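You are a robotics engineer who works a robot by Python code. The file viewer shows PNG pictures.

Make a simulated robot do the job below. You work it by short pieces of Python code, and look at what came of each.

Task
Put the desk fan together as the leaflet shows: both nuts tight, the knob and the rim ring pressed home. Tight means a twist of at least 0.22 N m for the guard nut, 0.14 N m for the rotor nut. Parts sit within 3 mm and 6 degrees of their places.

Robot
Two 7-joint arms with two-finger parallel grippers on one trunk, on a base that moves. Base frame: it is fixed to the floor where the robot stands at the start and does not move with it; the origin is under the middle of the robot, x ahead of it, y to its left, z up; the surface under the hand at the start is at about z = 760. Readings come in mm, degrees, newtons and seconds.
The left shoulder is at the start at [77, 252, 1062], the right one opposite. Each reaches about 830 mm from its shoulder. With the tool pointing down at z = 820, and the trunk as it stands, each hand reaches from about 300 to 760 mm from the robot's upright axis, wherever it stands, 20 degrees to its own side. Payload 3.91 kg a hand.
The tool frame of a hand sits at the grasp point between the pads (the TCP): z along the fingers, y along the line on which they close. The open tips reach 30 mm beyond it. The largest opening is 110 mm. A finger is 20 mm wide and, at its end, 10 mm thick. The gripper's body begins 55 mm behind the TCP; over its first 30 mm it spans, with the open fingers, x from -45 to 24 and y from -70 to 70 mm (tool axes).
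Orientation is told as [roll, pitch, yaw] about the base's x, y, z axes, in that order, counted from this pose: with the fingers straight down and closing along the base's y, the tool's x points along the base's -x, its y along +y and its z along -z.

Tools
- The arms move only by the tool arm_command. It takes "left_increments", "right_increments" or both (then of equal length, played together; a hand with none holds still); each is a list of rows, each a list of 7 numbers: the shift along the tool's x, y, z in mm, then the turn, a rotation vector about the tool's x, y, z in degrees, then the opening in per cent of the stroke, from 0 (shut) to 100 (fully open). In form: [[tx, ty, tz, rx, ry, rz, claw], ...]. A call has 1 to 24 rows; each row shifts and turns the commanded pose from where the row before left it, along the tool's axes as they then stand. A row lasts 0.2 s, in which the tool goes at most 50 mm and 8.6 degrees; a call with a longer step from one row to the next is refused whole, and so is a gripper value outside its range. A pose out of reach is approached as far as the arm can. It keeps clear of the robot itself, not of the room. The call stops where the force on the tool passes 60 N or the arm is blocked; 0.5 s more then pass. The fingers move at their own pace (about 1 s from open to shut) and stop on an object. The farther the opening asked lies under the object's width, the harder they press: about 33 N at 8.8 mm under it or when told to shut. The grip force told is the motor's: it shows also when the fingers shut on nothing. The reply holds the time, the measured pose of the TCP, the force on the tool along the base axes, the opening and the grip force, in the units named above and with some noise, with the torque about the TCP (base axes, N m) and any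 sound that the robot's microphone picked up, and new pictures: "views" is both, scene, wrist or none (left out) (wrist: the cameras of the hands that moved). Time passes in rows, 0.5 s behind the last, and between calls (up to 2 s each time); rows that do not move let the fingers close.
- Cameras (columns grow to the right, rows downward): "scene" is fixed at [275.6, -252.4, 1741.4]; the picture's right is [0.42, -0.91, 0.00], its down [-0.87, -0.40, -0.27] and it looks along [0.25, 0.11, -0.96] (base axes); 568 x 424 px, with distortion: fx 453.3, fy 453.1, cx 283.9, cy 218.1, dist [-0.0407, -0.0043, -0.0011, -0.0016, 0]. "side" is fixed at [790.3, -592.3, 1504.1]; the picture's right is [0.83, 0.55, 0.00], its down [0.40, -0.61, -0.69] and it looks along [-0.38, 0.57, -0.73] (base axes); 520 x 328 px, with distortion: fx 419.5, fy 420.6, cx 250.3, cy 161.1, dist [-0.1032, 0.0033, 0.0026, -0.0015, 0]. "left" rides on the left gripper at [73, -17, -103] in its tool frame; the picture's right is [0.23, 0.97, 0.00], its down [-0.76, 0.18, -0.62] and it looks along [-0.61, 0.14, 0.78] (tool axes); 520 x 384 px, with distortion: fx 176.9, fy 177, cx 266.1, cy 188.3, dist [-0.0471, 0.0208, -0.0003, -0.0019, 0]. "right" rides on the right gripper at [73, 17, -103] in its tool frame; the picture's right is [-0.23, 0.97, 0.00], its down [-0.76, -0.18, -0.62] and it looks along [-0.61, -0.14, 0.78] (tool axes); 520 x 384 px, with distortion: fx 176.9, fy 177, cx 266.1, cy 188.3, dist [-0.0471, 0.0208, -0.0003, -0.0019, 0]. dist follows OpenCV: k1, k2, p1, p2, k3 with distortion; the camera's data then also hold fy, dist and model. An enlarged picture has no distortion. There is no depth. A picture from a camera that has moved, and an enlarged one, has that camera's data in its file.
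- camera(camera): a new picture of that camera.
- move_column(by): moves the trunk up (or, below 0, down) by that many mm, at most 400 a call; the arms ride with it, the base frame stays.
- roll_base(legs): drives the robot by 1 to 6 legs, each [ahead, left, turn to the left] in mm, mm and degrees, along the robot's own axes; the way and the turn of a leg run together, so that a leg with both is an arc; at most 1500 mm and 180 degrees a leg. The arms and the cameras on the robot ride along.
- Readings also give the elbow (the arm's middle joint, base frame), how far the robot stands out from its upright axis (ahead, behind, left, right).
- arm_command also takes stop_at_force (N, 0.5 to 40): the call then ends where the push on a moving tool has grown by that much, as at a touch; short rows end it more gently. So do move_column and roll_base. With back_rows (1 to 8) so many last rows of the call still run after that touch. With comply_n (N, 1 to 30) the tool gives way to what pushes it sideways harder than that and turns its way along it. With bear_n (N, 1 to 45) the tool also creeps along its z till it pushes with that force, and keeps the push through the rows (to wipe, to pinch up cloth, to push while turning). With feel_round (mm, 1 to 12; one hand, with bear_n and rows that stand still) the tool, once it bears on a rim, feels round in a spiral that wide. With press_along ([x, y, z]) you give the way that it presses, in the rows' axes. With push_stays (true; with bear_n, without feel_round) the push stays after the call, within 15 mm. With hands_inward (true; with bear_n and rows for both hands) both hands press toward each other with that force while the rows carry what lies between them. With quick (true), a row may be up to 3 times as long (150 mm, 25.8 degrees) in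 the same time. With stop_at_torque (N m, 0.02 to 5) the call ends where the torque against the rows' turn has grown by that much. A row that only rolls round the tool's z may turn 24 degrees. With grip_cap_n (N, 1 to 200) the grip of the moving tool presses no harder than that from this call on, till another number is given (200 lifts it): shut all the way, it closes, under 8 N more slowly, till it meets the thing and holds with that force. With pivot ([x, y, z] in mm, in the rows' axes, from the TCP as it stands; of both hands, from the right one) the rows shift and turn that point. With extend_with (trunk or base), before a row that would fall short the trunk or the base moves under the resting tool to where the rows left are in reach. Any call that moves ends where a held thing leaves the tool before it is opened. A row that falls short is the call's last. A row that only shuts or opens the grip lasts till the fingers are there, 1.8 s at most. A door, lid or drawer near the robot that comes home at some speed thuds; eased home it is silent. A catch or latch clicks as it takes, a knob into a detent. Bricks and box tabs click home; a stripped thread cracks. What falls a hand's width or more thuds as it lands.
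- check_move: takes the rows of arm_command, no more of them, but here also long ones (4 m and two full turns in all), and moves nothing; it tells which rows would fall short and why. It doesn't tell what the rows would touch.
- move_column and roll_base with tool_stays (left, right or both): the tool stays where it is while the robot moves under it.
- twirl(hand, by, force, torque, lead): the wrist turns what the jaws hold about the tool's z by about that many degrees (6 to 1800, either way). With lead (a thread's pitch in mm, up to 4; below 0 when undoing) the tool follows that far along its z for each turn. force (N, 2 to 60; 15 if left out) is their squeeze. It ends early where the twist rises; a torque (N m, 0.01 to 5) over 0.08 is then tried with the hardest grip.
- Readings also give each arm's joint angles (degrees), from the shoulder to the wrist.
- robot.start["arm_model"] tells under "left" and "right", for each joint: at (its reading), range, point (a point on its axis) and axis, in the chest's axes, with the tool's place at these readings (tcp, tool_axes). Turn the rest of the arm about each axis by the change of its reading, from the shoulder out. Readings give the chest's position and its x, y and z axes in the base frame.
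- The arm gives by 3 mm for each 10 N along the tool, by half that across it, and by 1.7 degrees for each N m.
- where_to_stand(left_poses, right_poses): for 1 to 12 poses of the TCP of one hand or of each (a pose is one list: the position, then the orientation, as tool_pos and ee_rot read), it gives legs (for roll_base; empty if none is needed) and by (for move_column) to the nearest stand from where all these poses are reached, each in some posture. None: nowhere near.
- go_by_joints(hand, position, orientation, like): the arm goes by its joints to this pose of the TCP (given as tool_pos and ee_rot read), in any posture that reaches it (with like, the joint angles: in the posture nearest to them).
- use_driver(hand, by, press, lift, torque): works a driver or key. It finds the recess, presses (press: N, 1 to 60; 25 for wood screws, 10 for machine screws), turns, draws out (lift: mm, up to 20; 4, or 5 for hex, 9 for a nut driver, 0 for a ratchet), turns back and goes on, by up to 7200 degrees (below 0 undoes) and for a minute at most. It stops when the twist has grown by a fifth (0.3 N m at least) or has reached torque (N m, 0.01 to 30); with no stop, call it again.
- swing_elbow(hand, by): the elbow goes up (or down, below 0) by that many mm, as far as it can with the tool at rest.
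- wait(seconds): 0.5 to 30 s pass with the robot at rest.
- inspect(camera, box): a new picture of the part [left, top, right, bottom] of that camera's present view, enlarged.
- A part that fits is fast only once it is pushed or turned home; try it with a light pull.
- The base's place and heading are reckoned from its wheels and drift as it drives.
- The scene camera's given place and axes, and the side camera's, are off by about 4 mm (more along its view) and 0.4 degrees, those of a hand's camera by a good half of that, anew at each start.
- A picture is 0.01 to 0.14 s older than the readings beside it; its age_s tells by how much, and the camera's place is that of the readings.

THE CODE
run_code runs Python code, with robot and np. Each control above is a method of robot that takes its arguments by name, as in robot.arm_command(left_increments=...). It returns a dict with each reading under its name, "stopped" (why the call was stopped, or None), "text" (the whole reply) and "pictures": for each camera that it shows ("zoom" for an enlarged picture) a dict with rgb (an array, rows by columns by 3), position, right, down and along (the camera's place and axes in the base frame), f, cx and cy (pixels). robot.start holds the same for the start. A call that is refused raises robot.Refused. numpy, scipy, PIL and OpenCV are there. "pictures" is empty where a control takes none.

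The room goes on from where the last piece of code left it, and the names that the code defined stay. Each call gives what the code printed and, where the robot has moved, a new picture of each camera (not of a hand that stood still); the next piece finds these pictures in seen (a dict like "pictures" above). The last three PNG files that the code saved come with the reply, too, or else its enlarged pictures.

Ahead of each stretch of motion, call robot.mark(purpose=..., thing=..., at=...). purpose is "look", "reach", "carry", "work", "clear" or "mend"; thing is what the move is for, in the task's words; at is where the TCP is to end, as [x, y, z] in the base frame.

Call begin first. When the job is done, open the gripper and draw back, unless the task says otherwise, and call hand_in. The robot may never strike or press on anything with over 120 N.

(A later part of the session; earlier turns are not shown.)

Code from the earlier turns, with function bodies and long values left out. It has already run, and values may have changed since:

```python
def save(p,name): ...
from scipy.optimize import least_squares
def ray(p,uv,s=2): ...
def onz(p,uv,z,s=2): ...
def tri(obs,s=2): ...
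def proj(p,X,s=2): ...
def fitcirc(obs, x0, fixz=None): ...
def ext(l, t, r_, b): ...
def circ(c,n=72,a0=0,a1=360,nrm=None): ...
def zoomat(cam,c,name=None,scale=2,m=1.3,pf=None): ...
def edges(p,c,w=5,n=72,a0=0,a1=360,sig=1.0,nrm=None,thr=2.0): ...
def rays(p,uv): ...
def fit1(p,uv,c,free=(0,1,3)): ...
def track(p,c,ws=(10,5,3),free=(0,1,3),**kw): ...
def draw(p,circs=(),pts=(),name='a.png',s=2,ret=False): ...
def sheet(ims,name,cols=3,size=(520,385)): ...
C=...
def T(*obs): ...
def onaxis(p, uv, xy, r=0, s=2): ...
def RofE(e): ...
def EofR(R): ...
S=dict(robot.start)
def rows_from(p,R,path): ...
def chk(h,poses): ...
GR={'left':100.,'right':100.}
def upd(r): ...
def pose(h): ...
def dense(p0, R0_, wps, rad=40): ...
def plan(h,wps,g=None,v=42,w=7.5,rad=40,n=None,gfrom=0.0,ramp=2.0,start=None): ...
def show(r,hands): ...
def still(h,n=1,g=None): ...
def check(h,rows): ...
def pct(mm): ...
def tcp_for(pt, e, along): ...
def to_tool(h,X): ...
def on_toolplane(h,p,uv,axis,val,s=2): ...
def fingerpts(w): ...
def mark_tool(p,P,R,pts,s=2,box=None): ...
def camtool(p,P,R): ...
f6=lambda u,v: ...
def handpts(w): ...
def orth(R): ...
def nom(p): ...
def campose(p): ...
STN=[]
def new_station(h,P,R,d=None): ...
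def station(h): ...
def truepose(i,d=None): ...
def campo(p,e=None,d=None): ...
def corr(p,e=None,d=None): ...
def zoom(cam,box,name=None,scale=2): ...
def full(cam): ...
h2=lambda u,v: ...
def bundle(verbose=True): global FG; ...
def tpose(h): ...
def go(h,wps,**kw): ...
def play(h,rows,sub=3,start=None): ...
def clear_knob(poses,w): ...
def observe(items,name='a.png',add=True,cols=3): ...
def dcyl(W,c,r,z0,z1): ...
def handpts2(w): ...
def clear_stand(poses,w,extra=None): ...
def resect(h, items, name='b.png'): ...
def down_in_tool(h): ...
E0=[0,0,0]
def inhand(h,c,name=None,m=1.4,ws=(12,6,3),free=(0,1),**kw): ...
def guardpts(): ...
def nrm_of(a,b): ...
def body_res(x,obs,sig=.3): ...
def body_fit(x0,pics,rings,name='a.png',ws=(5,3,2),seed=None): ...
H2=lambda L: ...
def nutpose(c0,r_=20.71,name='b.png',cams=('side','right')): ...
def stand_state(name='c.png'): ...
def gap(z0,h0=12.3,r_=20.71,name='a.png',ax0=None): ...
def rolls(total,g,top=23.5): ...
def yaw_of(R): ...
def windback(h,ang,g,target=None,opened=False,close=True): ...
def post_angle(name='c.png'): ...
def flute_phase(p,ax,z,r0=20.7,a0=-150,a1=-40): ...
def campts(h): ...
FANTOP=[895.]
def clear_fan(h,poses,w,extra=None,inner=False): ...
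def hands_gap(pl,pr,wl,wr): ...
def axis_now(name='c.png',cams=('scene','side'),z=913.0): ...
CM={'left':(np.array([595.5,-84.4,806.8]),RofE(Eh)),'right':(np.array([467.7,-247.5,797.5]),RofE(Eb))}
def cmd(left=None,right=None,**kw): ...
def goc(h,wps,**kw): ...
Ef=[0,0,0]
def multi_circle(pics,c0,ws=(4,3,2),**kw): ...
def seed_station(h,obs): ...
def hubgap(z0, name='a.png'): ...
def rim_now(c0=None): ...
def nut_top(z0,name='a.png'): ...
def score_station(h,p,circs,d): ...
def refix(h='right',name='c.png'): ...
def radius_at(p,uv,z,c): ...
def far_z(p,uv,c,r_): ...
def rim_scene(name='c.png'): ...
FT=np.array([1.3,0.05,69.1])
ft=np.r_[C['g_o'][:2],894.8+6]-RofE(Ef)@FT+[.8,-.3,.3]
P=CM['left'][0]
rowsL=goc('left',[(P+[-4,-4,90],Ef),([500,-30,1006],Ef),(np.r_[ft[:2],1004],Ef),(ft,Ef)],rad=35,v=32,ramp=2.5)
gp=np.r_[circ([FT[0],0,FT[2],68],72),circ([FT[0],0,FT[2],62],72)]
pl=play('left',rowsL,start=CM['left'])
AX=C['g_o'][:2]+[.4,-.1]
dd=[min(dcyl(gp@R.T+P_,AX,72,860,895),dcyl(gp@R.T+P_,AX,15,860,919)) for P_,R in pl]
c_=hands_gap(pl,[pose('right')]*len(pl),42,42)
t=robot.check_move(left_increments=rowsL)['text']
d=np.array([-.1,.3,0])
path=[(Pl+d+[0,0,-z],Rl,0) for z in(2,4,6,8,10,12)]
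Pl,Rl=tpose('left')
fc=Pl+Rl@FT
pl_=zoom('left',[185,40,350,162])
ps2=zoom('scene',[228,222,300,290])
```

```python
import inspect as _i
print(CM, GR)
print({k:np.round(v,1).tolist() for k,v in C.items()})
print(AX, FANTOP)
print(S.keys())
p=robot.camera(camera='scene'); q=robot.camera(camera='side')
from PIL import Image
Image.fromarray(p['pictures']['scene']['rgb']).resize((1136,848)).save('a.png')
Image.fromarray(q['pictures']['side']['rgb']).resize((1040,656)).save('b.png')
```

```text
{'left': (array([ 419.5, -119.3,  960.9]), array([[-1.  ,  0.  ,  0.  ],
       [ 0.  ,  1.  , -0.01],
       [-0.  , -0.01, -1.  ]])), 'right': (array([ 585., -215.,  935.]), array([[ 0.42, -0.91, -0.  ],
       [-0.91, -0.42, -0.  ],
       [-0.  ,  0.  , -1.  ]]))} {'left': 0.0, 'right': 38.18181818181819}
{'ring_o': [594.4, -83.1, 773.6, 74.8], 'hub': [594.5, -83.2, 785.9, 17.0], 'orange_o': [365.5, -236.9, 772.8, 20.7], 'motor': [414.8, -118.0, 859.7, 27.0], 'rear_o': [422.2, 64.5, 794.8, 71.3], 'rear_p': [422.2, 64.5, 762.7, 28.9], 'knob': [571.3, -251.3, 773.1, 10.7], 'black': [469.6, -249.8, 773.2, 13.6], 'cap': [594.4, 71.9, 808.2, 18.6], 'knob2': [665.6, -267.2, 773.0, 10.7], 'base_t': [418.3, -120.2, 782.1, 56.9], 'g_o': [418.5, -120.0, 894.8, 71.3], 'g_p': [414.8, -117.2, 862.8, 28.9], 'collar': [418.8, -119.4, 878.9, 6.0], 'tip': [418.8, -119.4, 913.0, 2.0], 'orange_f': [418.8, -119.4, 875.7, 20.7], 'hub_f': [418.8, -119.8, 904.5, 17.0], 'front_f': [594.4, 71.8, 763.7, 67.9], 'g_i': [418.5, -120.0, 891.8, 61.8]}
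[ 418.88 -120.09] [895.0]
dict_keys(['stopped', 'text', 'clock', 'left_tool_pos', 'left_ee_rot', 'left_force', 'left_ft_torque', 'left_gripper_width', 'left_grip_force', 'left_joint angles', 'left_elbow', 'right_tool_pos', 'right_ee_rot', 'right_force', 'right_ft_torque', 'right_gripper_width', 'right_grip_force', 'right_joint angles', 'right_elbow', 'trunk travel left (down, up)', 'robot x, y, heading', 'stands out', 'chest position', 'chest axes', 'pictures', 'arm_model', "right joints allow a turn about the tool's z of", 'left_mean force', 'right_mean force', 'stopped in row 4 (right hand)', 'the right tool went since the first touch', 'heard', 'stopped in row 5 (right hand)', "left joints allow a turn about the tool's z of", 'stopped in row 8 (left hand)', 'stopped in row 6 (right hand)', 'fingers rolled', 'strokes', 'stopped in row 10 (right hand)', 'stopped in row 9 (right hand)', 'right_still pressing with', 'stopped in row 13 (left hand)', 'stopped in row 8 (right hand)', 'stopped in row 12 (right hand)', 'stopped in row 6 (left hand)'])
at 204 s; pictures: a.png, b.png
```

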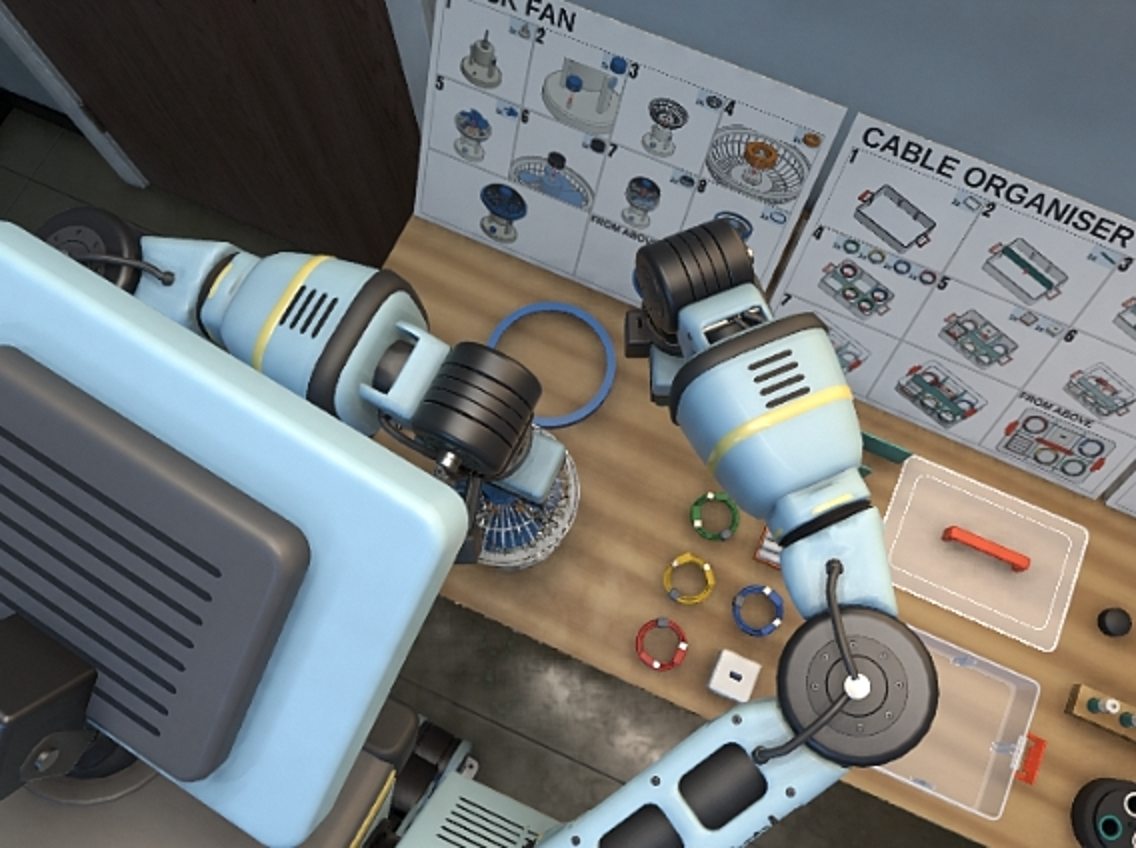

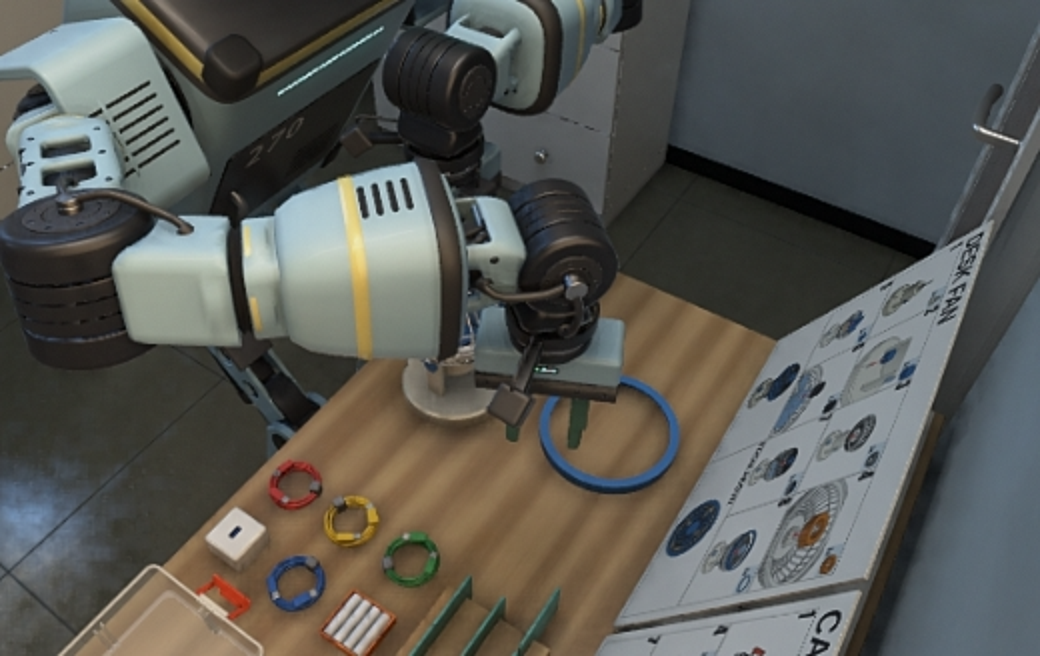

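```python
z1=zoom('side',[262,180,348,252],'a.png',2)
z2=zoom('side',[325,205,440,300],'b.png',2)
z3=zoomat('right',C['ring_o'],'c.png',2)
import dis
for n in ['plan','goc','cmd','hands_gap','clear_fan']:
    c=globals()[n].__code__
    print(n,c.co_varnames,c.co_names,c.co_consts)
```

```text
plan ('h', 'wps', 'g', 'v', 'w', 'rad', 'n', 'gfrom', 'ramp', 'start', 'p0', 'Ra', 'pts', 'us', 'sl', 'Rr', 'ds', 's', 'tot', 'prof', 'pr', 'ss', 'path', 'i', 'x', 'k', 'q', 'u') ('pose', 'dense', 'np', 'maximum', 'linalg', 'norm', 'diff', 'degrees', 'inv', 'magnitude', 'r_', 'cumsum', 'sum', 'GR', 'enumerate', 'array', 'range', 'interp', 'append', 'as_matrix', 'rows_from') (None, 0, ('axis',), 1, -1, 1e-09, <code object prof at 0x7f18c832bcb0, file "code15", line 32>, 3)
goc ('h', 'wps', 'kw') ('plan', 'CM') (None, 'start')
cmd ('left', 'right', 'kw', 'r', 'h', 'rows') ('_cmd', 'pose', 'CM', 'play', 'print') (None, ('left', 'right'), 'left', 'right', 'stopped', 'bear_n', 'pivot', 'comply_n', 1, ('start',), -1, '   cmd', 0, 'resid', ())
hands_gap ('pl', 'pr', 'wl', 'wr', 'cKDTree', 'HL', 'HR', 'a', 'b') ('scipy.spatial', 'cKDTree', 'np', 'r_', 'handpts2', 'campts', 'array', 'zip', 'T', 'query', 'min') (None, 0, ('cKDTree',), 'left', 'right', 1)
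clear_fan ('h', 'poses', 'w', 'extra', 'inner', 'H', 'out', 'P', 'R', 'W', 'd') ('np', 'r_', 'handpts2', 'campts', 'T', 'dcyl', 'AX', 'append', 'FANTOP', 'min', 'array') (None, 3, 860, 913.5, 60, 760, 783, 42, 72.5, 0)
at 204 s; pictures: a.png, b.png, c.png
```

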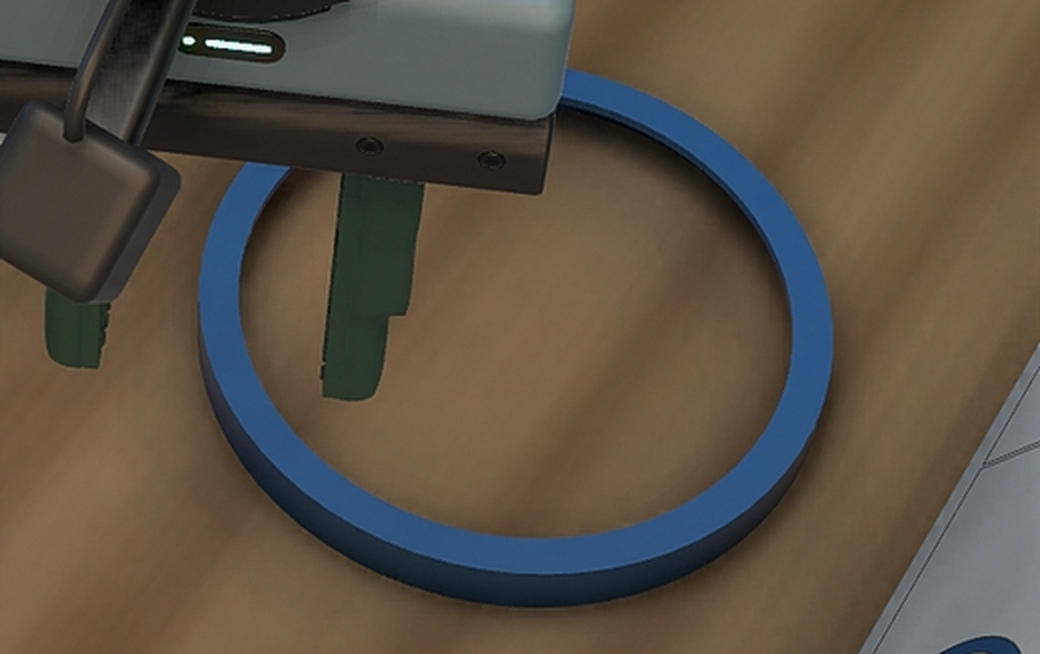

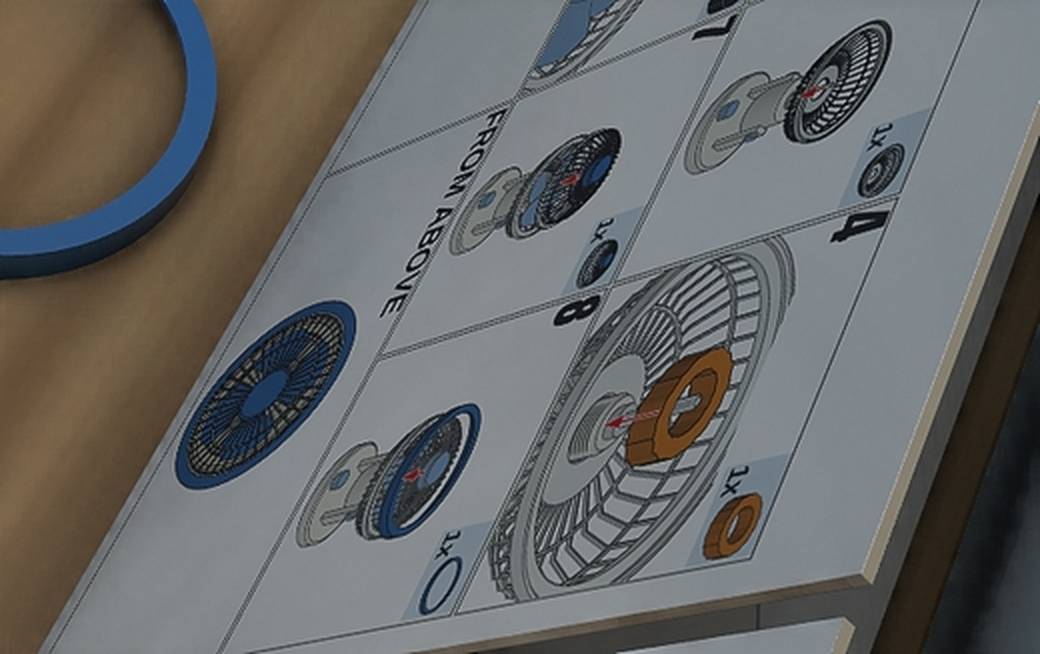

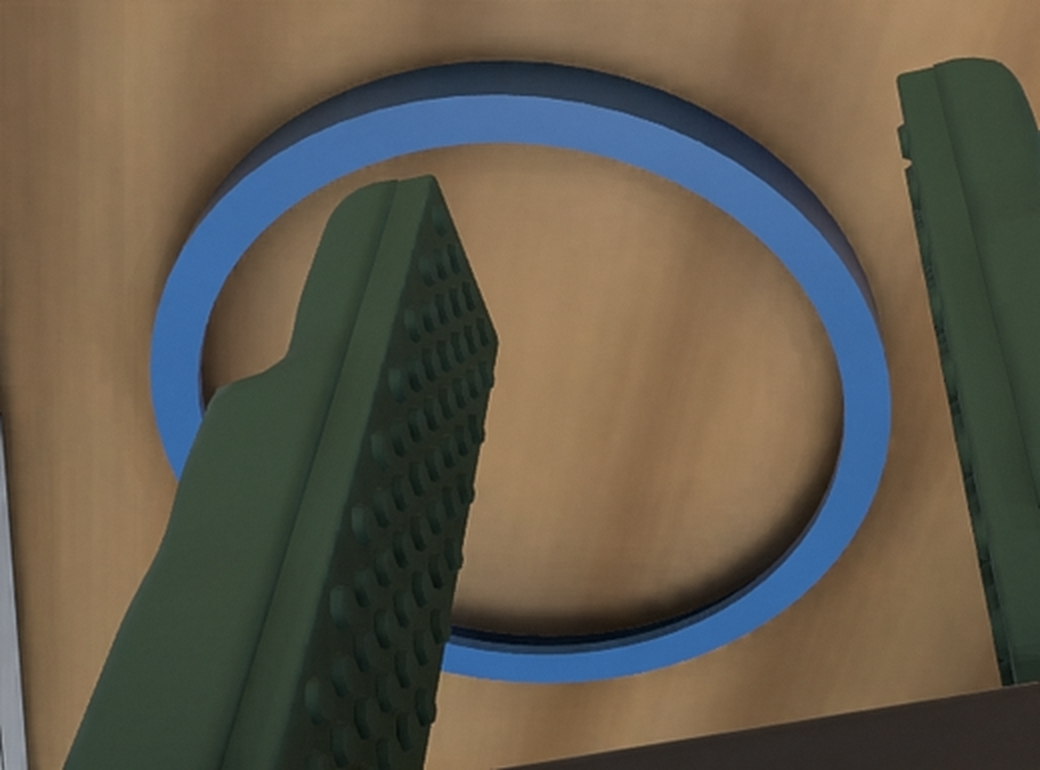

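```python
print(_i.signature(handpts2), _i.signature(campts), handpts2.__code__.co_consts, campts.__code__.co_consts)
H=handpts2(40)
print(H.shape)
for z0,z1 in [(30.1,10),(10,-10),(-10,-30),(-30,-54),(-54,-70),(-70,-85),(-85,-100),(-100,-130),(-130,-160),(-160,-250)]:
    m=(H[:,2]<=z0)&(H[:,2]>z1)
    if m.any(): print(z0,z1,H[m].min(0).round(0),H[m].max(0).round(0))
for h in ['left','right']:
    c=campts(h); print(h,c.min(0),c.max(0))
print(S['left_joint angles'],S['right_joint angles'],S['left_elbow'],S['right_elbow'],S['chest position'],S['trunk travel left (down, up)'])
for h in ['left','right']:
    am=robot.start['arm_model'][h]
    print(h,[ (j['range']) for j in (am['joints'] if 'joints' in am else [])], am.keys())
print(S['text'])
```

```text
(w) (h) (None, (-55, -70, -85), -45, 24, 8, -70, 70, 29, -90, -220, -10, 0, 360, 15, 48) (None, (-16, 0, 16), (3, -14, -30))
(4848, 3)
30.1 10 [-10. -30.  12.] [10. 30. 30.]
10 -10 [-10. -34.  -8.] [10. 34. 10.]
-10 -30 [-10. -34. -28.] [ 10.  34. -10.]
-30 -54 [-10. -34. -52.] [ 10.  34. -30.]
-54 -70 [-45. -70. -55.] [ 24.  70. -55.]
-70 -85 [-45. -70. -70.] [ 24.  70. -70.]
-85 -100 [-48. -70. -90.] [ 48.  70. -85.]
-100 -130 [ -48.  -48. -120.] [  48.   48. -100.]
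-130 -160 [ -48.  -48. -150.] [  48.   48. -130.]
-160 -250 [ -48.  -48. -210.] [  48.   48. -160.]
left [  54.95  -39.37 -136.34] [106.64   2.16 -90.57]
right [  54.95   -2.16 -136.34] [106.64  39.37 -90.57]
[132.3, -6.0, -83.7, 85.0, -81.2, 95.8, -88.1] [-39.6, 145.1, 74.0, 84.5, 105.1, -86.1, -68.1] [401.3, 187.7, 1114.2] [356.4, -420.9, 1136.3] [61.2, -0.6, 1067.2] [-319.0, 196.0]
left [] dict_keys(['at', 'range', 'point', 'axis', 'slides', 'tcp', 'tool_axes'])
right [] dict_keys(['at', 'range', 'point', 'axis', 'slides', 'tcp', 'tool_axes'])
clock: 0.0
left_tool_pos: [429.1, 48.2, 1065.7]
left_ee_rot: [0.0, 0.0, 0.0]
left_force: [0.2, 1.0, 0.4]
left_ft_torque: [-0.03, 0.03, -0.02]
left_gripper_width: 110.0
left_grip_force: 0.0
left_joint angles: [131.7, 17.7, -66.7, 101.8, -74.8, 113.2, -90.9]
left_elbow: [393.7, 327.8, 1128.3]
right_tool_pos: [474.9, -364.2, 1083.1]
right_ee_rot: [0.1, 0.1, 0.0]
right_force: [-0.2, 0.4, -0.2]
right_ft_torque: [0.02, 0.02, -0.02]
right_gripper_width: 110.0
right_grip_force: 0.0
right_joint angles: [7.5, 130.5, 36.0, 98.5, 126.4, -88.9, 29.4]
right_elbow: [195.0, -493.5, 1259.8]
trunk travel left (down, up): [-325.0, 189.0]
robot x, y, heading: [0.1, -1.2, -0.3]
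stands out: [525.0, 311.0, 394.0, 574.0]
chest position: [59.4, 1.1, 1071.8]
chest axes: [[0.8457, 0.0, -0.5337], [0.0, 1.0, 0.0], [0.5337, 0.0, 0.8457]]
at 204 s; pictures: none, as the robot has not moved
```

```python
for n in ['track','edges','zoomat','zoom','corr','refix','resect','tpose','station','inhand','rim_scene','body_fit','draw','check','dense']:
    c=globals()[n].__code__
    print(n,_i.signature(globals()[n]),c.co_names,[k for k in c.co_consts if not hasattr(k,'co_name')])
print(STN)
p=zoomat('right',C['ring_o'],'c.png',2)
print(type(p), p.keys() if isinstance(p,dict) else None)
out=track(p,C['ring_o'],ws=(6,4,3),free=(0,1,2))
print([type(o) for o in out] if isinstance(out,tuple) else out)
print(out[0] if isinstance(out,tuple) else '', out[-1] if isinstance(out,tuple) and np.size(out[-1])<5 else '')
print(pose('right')[0],tpose('right')[0],pose('left')[0],tpose('left')[0])
```

```text
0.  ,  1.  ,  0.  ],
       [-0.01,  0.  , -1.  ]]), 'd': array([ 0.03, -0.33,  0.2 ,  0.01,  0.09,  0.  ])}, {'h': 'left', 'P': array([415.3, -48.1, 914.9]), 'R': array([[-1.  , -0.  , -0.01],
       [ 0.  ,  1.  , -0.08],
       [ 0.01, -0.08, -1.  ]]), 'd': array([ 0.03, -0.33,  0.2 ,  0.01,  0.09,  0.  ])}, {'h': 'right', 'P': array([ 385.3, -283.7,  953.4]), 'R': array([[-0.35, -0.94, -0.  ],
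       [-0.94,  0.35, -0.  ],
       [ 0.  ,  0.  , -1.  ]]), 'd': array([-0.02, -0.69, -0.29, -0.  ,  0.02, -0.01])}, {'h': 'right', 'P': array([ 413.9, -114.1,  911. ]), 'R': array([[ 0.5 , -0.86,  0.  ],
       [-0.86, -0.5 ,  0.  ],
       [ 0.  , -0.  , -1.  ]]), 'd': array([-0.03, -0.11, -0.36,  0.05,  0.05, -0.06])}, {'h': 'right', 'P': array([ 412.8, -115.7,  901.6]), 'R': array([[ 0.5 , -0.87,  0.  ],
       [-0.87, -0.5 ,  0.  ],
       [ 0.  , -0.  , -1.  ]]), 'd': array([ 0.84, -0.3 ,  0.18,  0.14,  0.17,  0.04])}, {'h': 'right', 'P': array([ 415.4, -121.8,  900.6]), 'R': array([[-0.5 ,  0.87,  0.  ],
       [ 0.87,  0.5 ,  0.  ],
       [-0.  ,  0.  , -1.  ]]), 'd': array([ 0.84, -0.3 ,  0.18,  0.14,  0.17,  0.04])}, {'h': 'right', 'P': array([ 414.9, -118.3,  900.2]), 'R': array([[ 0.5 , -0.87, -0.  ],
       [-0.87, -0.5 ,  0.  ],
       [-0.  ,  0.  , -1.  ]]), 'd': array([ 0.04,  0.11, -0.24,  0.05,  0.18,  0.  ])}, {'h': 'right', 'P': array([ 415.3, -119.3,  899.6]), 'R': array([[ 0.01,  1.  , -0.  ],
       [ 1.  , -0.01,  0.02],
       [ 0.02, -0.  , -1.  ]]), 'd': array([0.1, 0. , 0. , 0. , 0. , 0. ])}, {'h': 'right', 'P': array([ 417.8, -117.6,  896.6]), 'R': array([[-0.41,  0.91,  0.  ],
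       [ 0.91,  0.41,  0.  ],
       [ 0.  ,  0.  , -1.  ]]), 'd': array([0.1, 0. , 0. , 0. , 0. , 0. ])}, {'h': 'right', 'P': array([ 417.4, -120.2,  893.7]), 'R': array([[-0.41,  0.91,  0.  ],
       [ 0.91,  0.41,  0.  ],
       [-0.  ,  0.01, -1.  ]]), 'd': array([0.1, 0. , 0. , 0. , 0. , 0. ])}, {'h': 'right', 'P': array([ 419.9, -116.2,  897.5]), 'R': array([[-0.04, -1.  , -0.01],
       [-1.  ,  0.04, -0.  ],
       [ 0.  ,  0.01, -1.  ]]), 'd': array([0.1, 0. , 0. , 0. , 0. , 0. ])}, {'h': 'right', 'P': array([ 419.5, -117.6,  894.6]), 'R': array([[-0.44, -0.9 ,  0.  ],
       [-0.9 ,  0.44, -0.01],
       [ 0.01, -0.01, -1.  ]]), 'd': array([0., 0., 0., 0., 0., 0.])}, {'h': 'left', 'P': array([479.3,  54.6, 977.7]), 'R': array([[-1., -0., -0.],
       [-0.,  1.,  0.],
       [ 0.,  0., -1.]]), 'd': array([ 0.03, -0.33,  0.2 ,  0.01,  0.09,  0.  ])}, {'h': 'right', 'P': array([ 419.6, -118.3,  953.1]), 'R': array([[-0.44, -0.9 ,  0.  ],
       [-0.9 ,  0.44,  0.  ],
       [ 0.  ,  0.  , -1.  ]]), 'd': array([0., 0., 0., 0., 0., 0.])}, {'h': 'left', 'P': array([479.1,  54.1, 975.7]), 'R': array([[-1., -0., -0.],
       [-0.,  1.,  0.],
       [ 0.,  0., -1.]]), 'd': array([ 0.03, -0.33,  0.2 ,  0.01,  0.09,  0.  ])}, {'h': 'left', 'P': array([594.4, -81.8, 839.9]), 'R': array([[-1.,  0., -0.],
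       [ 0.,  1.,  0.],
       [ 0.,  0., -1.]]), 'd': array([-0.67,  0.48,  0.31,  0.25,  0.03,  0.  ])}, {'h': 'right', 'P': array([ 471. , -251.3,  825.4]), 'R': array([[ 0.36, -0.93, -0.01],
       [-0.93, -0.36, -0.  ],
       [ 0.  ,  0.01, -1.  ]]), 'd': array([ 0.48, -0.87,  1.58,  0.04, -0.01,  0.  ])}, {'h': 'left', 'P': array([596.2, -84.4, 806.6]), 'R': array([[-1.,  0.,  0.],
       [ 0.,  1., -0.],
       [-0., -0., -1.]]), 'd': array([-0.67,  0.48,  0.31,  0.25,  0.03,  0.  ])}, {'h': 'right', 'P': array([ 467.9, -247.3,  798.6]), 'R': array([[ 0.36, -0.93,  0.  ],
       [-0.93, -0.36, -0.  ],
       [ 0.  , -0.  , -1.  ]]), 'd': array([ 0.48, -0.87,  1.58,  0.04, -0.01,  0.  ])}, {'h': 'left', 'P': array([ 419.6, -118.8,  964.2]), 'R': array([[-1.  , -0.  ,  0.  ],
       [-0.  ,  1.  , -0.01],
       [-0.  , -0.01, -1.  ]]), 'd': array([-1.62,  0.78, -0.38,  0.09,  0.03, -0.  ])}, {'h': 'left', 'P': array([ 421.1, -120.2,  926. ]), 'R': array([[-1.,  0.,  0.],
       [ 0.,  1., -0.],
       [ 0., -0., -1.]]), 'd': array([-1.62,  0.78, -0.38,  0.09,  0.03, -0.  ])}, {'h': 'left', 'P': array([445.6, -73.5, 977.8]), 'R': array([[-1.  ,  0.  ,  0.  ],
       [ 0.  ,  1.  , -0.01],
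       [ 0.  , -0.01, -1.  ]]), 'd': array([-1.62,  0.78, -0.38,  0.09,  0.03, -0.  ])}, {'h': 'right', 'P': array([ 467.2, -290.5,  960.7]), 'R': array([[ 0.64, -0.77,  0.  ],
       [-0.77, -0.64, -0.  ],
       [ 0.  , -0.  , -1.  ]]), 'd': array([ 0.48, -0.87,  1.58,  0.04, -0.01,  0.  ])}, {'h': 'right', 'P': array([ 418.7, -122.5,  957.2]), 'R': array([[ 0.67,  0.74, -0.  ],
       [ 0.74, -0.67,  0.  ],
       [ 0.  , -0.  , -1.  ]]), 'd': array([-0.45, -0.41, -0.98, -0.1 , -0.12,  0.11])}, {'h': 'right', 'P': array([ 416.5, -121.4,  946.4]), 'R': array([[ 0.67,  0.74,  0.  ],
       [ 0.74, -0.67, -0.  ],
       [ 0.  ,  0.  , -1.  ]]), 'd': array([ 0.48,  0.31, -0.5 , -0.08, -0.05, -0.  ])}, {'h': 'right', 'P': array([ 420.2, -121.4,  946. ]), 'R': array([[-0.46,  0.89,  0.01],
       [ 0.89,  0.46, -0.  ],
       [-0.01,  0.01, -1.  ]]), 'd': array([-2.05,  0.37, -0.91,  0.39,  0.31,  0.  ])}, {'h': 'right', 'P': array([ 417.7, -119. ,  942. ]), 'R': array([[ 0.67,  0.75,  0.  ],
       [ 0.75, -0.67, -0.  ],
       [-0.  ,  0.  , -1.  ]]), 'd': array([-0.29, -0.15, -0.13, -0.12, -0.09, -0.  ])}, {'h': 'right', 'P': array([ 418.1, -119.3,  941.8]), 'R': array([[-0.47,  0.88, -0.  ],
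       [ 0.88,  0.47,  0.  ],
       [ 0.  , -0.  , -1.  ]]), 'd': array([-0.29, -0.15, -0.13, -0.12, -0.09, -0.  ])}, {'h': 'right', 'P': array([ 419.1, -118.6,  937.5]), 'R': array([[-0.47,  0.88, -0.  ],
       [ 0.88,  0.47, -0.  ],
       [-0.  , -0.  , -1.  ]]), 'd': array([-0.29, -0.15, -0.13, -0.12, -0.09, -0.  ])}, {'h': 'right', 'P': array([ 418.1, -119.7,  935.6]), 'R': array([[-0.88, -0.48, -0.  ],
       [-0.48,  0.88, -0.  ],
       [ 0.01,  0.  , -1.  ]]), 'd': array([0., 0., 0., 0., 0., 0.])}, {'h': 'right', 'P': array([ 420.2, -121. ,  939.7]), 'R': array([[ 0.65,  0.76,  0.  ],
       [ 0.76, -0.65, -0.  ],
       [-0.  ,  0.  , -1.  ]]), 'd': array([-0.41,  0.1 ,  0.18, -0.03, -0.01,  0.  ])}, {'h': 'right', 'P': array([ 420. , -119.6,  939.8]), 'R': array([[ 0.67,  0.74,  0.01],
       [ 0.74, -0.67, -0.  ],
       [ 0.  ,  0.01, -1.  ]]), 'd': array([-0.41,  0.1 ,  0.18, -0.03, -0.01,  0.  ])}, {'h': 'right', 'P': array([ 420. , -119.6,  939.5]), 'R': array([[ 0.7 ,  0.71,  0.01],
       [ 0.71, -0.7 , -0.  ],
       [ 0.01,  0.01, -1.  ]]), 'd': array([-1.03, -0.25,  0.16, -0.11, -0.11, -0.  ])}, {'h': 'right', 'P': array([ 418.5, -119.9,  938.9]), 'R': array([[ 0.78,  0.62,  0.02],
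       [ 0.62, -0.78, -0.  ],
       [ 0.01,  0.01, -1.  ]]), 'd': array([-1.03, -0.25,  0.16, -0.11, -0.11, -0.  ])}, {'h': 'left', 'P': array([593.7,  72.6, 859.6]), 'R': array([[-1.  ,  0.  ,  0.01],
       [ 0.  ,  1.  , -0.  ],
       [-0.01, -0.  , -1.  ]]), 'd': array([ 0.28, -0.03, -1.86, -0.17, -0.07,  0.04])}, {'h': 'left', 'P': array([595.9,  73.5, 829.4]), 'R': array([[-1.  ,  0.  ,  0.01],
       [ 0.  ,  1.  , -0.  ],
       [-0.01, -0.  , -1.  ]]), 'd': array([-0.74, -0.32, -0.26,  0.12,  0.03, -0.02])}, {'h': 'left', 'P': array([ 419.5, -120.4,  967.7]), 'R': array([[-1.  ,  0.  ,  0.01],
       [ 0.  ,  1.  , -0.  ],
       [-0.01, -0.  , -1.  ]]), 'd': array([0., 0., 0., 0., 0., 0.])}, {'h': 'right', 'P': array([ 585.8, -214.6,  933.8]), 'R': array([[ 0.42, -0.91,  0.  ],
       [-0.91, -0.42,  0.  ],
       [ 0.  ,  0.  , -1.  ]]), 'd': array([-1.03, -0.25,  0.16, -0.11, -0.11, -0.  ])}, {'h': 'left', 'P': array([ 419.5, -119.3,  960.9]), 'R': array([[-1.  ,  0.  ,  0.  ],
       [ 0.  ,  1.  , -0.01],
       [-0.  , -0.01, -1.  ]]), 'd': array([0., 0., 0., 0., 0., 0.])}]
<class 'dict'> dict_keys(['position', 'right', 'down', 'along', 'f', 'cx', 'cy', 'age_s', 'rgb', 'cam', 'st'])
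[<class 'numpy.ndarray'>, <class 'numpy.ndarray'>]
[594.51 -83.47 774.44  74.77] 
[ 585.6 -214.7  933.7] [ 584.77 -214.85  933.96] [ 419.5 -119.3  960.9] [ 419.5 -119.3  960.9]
at 204 s; pictures: c.png
```

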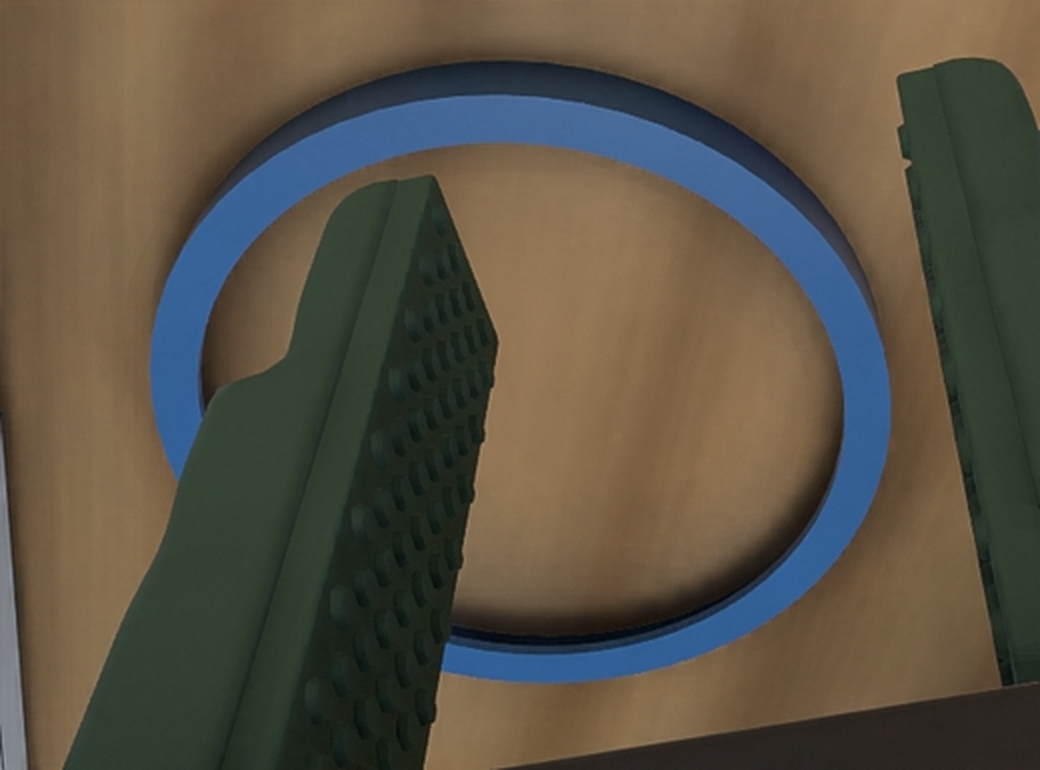

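```python
FANTOP[0]=941.0
RC=np.array([594.4,-83.2]); RO=74.8
wR=41.5
dV=np.sqrt(RO**2-(wR/2)**2)+10
print('dV',dV)
PLh=np.array([RC[0],RC[1]+RO+10+5,796.0]); PRh=np.array([RC[0],RC[1]-dV-5,796.0])
p0=CM['left'][0]
rel=still('left',1,pct(56))
def mkL(n=None):
    rows=goc('left',[(p0+[0,0,42],None),([PLh[0]-25,PLh[1]-12,975],E0),([PLh[0],PLh[1],880],E0),(PLh,E0)],g=pct(56),v=42,rad=30,n=n)
    return rows
rl=mkL(); n=len(rl); print(n)
rl=np.array(rl)
PLs=play('left',rl.tolist(),sub=1,start=CM['left'])
for i,(P,R) in enumerate(PLs): print(i,P.round(1))
```

```text
dV 81.86429920342924
12
0 [ 419.5 -119.3  970.8]
1 [ 428.2 -112.7  996.6]
2 [459.2 -89.2 995.5]
3 [490.3 -65.5 989.7]
4 [521.4 -41.9 983.9]
5 [552.5 -18.3 977.5]
6 [575.4  -2.6 951.5]
7 [585.6   2.4 913.6]
8 [593.1   6.  875. ]
9 [594.4   6.6 835.5]
10 [594.4   6.6 805.9]
11 [594.4   6.6 796. ]
at 204 s; pictures: none, as the robot has not moved
```

```python
rl=np.array(mkL()); rl[3:,6]=0
rr=np.array(goc('right',[([PRh[0]-1,PRh[1]-6,870],[0,0,90]),(PRh,[0,0,90])],g=GR['right'],n=10,rad=30))
L=rel+rl.tolist()
Rr_=still('right',3,GR['right'])+rr.tolist()
print(len(L),len(Rr_))
pl=play('left',L,sub=2,start=CM['left']); pr=play('right',Rr_,sub=2,start=CM['right'])
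print('fan L',np.round(clear_fan('left',pl[5:],56),0))
print('fan R',np.round(clear_fan('right',pr,41.5),0))
try:
    print('gap',np.round(hands_gap(pl,pr,56,41.5),0))
except Exception as e: print('err',e)
c=robot.check_move(left_increments=L,right_increments=Rr_); print(c['text'])
print(np.round(Rr_,1))
```

```text
13 13
fan L [25. 25. 24. 22. 19. 19. 31. 48. 67. 80. 93. 87. 81. 71. 63. 53. 45. 43. 43. 43. 43.]
fan R [67. 67. 67. 67. 67. 67. 65. 63. 58. 53. 47. 41. 36. 32. 30. 30. 30. 32. 32. 33. 33. 33. 33. 33. 33. 33.]
gap [41. 41. 41. 42. 43. 49. 48. 50. 44. 41. 41. 43. 49. 57. 61. 66. 65. 65. 64. 63. 62. 61. 60. 59. 59. 59.]
right hand would fall short: row 8, 9, 10, 12 (row 8: joint 2 at its end (1 is at the shoulder); short by 14.0 mm and 5.0 degrees; another posture of the arm reaches the last pose; with extend_with the robot looks for a place from which the rows are in reach)
[[ 0.   0.   0.   0.   0.   0.  38.2]
 [ 0.   0.   0.   0.   0.   0.  38.2]
 [ 0.   0.   0.   0.   0.   0.  38.2]
 [-1.5 -1.1  3.1 -0.  -0.   1.2 38.2]
 [-4.6 -3.3  9.3  0.   0.   3.6 38.2]
 [-6.4 -4.1 12.4  0.   0.   4.8 38.2]
 [-6.7 -3.5 12.4  0.   0.   4.8 38.2]
 [-6.5 -2.7 12.5  0.   0.   4.8 38.2]
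 [-5.2 -1.7 13.   0.   0.   4.8 38.2]
 [-5.7 -1.3 23.1  0.   0.   1.1 38.2]
 [-2.5 -0.4 26.6  0.   0.   0.  38.2]
 [-1.6 -0.3 20.   0.   0.   0.  38.2]
 [-0.5 -0.1  6.7  0.   0.   0.  38.2]]
at 204 s; pictures: scene, side
```

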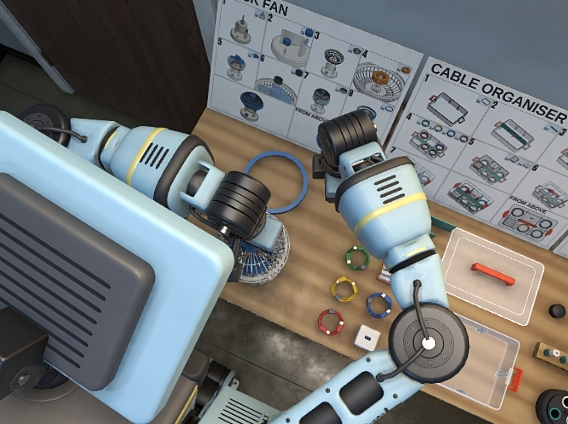

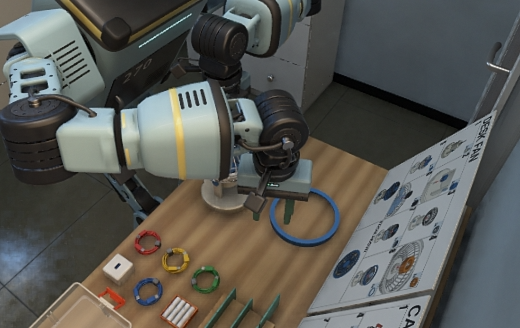

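```python
AM=robot.start['arm_model']
for h in ['left','right']:
    print(h,np.round(AM[h]['at'],1).tolist(),np.round(AM[h]['range'],0).tolist(), AM[h]['slides'])
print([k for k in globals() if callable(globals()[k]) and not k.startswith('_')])
from scipy.spatial.transform import Rotation as Rot
def FK(h,q,cp=None,ca=None):
    am=AM[h]; cp=np.array(S['chest position']) if cp is None else cp; ca=np.array(S['chest axes']) if ca is None else ca
    R=np.eye(3); t=np.zeros(3); pts=[]
    for i in range(7):
        a=np.array(am['axis'][i]); pt=np.array(am['point'][i])
        pts.append(R@pt+t)
        Ri=Rot.from_rotvec(a*np.radians(q[i]-am['at'][i])).as_matrix()
        t=t+R@(pt-Ri@pt); R=R@Ri
    P=R@np.array(am['tcp'])+t; A=R@np.array(am['tool_axes']).T
    return cp+ca.T@P, ca.T@A, [cp+ca.T@p for p in pts]
for h in ['left','right']:
    P,A,pts=FK(h,S[h+'_joint angles']); print(h,P.round(1),A.round(2).tolist(),np.round(pts,0).tolist())
print(S['chest axes'])
```

```text
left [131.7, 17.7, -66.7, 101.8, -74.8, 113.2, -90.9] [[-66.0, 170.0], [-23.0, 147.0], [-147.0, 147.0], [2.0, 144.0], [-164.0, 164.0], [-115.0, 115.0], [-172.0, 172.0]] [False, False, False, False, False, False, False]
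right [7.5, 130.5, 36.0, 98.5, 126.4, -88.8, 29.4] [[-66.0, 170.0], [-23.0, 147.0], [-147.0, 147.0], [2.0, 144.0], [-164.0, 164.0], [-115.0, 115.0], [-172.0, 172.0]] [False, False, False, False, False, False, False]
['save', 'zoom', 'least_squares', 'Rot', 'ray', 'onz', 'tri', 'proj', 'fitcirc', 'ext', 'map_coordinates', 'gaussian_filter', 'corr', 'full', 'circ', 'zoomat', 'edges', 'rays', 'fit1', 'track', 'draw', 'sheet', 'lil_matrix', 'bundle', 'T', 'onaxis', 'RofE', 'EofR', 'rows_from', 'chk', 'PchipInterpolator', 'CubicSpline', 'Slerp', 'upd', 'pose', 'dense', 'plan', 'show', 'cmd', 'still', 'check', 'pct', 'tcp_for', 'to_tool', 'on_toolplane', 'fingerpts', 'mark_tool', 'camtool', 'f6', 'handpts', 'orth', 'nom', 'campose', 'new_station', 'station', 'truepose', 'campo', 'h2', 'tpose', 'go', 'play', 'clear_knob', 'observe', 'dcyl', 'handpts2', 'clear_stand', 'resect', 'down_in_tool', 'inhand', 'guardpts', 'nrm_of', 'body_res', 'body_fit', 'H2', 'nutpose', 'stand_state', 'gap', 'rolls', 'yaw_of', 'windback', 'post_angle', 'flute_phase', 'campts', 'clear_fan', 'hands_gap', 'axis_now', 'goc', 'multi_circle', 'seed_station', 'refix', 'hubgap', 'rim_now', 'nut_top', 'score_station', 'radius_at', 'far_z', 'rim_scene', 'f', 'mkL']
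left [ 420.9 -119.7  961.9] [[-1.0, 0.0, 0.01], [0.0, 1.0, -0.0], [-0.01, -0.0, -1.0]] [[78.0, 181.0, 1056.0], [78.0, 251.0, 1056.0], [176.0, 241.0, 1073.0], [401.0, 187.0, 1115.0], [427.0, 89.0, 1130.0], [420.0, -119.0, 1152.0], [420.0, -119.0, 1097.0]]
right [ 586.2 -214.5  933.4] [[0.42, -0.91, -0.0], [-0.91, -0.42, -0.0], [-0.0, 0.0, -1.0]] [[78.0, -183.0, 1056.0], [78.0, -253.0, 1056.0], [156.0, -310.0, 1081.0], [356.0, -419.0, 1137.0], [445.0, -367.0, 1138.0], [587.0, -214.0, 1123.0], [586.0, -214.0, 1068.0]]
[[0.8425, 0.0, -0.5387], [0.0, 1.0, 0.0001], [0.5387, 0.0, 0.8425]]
at 204 s; pictures: none, as the robot has not moved
```

```python
LIM=np.array(AM['left']['range'])
def IK(h,P,R,q0,ez=None):
    def res(q):
        p,A,pts=FK(h,q)
        r=np.r_[p-P, 200*Rot.from_matrix(A@R.T).as_rotvec()]
        if ez is not None: r=np.r_[r,pts[3][2]-ez]
        return np.r_[r,0.002*(q-q0)]
    s=least_squares(res,np.array(q0,float))
    return s.x,np.abs(s.fun[:-7]).max()
def manifold(h,P,E,zs=range(900,1260,30)):
    R=RofE(E); q0=np.array(S[h+'_joint angles'])
    print(h,P,E)
    for ez in zs:
        q,e=IK(h,np.array(P,float),R,q0,ez)
        if e<0.5:
            m=np.minimum(q-LIM[:,0],LIM[:,1]-q)
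            print('  ez',ez,q.round(0),'elbow',FK(h,q)[2][3].round(0),'margin',m.min().round(0),'j',m.argmin()+1)
manifold('right',[594.4,-170,794],[0,0,90])
manifold('right',[594.4,-165,990],[0,0,90])
manifold('right',[418.5,-202,990],[0,0,90])
manifold('right',[418.5,-202,918],[0,0,90])
```

```text
right [594.4, -170, 794] [0, 0, 90]
  ez 900 [ -90.  159.  132.   80.   53. -109.  -48.] elbow [ 357. -349.  900.] margin -24.0 j 1
  ez 930 [ -84.  155.  120.   80.   63. -103.  -44.] elbow [ 365. -369.  930.] margin -18.0 j 1
  ez 960 [-77. 152. 109.  80.  71. -96. -41.] elbow [ 371. -382.  960.] margin -11.0 j 1
  ez 990 [-71. 151.  99.  80.  78. -90. -40.] elbow [ 376. -388.  990.] margin -5.0 j 1
  ez 1020 [-64. 151.  88.  80.  85. -84. -39.] elbow [ 381. -390. 1020.] margin -4.0 j 2
  ez 1050 [-57. 151.  77.  80.  92. -77. -38.] elbow [ 384. -386. 1050.] margin -4.0 j 2
  ez 1080 [-51. 153.  66.  80. 100. -71. -39.] elbow [ 387. -378. 1080.] margin -6.0 j 2
  ez 1110 [-45. 156.  56.  80. 108. -64. -41.] elbow [ 389. -363. 1110.] margin -9.0 j 2
  ez 1140 [-39. 161.  44.  80. 119. -57. -45.] elbow [ 389. -340. 1140.] margin -14.0 j 2
  ez 1170 [-33. 168.  31.  80. 134. -49. -52.] elbow [ 388. -304. 1170.] margin -21.0 j 2
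  ez 1200 [-27. 188.   5.  80. 180. -40. -81.] elbow [ 376. -205. 1200.] margin -41.0 j 2
right [594.4, -165, 990] [0, 0, 90]
  ez 960 [ -79.  178.  161.   77.   30. -140.  -61.] elbow [ 398. -256.  960.] margin -31.0 j 2
  ez 990 [ -73.  167.  144.   77.   56. -131.  -47.] elbow [ 400. -312.  990.] margin -20.0 j 2
  ez 1020 [ -67.  161.  131.   77.   69. -123.  -42.] elbow [ 398. -341. 1020.] margin -14.0 j 2
  ez 1050 [ -61.  157.  119.   77.   80. -116.  -40.] elbow [ 394. -361. 1050.] margin -10.0 j 2
  ez 1080 [ -55.  154.  108.   77.   88. -109.  -39.] elbow [ 389. -373. 1080.] margin -7.0 j 2
  ez 1110 [ -48.  153.   97.   77.   96. -103.  -39.] elbow [ 383. -379. 1110.] margin -6.0 j 2
  ez 1140 [-41. 153.  86.  77. 103. -96. -40.] elbow [ 376. -379. 1140.] margin -6.0 j 2
  ez 1170 [-34. 154.  74.  77. 111. -90. -42.] elbow [ 368. -374. 1170.] margin -7.0 j 2
  ez 1200 [-28. 156.  63.  77. 119. -84. -45.] elbow [ 359. -363. 1200.] margin -9.0 j 2
  ez 1230 [-21. 160.  51.  77. 129. -77. -50.] elbow [ 348. -345. 1230.] margin -13.0 j 2
right [418.5, -202, 990] [0, 0, 90]
  ez 900 [ -91.  167.  161.  122.   80. -157.  -11.] elbow [ 365. -321.  900.] margin -42.0 j 6
  ez 930 [ -86.  156.  152.  122.   88. -145.   -8.] elbow [ 362. -374.  930.] margin -30.0 j 6
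  ez 960 [ -81.  149.  145.  122.   93. -135.   -9.] elbow [ 357. -410.  960.] margin -20.0 j 6
  ez 990 [ -76.  143.  137.  122.   96. -128.   -9.] elbow [ 350. -435.  990.] margin -13.0 j 6
  ez 1020 [ -69.  139.  128.  122.   99. -121.  -10.] elbow [ 342. -455. 1020.] margin -6.0 j 6
  ez 1050 [ -62.  135.  119.  122.  101. -114.  -12.] elbow [ 333. -469. 1050.] margin 1.0 j 6
  ez 1080 [ -54.  133.  110.  122.  104. -108.  -13.] elbow [ 323. -478. 1080.] margin 7.0 j 6
  ez 1110 [ -46.  131.  100.  122.  107. -102.  -15.] elbow [ 313. -484. 1110.] margin 13.0 j 6
  ez 1140 [-37. 131.  89. 122. 109. -96. -17.] elbow [ 303. -485. 1140.] margin 16.0 j 2
  ez 1170 [-28. 131.  79. 122. 112. -90. -19.] elbow [ 291. -483. 1170.] margin 16.0 j 2
  ez 1200 [-19. 133.  69. 122. 115. -84. -22.] elbow [ 280. -477. 1200.] margin 14.0 j 2
  ez 1230 [-11. 136.  59. 122. 119. -78. -25.] elbow [ 267. -466. 1230.] margin 11.0 j 2
right [418.5, -202, 918] [0, 0, 90]
  ez 900 [ -94.  149.  146.  125.   79. -134.  -16.] elbow [ 327. -411.  900.] margin -28.0 j 1
  ez 930 [ -89.  143.  138.  125.   83. -126.  -15.] elbow [ 326. -437.  930.] margin -23.0 j 1
  ez 960 [ -83.  138.  130.  125.   87. -119.  -14.] elbow [ 325. -456.  960.] margin -17.0 j 1
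  ez 990 [ -76.  135.  122.  125.   90. -113.  -14.] elbow [ 322. -471.  990.] margin -10.0 j 1
  ez 1020 [ -69.  132.  113.  125.   92. -106.  -14.] elbow [ 319. -481. 1020.] margin -3.0 j 1
  ez 1050 [ -61.  130.  104.  125.   95. -100.  -14.] elbow [ 316. -487. 1050.] margin 5.0 j 1
  ez 1080 [-52. 130.  94. 125.  97. -95. -15.] elbow [ 312. -490. 1080.] margin 14.0 j 1
  ez 1110 [-43. 130.  84. 125. 100. -89. -16.] elbow [ 307. -490. 1110.] margin 17.0 j 2
  ez 1140 [-35. 131.  74. 125. 103. -83. -17.] elbow [ 302. -486. 1140.] margin 16.0 j 2
  ez 1170 [-27. 133.  64. 125. 106. -77. -18.] elbow [ 296. -479. 1170.] margin 14.0 j 2
  ez 1200 [-19. 136.  56. 125. 109. -71. -20.] elbow [ 290. -467. 1200.] margin 11.0 j 2
  ez 1230 [-13. 140.  47. 125. 113. -64. -23.] elbow [ 283. -451. 1230.] margin 7.0 j 2
at 204 s; pictures: none, as the robot has not moved
```

```python
PP=np.array([RC[0],RC[1]+70.0,801.5])
p0=CM['left'][0]
rl=np.array(goc('left',[(p0+[0,0,42],None),([PP[0]-25,PP[1]-12,975],E0),([PP[0],PP[1],880],E0),(PP,E0)],g=pct(56),v=42,rad=30))
rl[3:,6]=pct(30)
L=still('left',1,pct(56))+rl.tolist()
pl=play('left',L,sub=2,start=CM['left']); pr=play('right',still('right',len(L),GR['right']),sub=2,start=CM['right'])
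print(len(L),'fan L',np.round(clear_fan('left',pl[5:],56),0))
print('gap',np.round(hands_gap(pl,pr,56,41.5),0))
print(robot.check_move(left_increments=L)['text'])
print(pl[-1][0])
pz=zoomat('right',[418.5,-120,905,75],'c.png',2)
```

```text
13 fan L [25. 24. 24. 22. 19. 17. 28. 44. 61. 74. 85. 83. 74. 62. 53. 43. 33. 29. 29. 29. 29.]
gap [41. 41. 41. 42. 43. 48. 45. 47. 42. 39. 39. 44. 49. 50. 50. 53. 55. 57. 60. 67. 77. 88. 88. 88. 88. 88.]
every row is in reach
[594.4 -13.2 801.5]
at 204 s; pictures: scene, side, c.png
```

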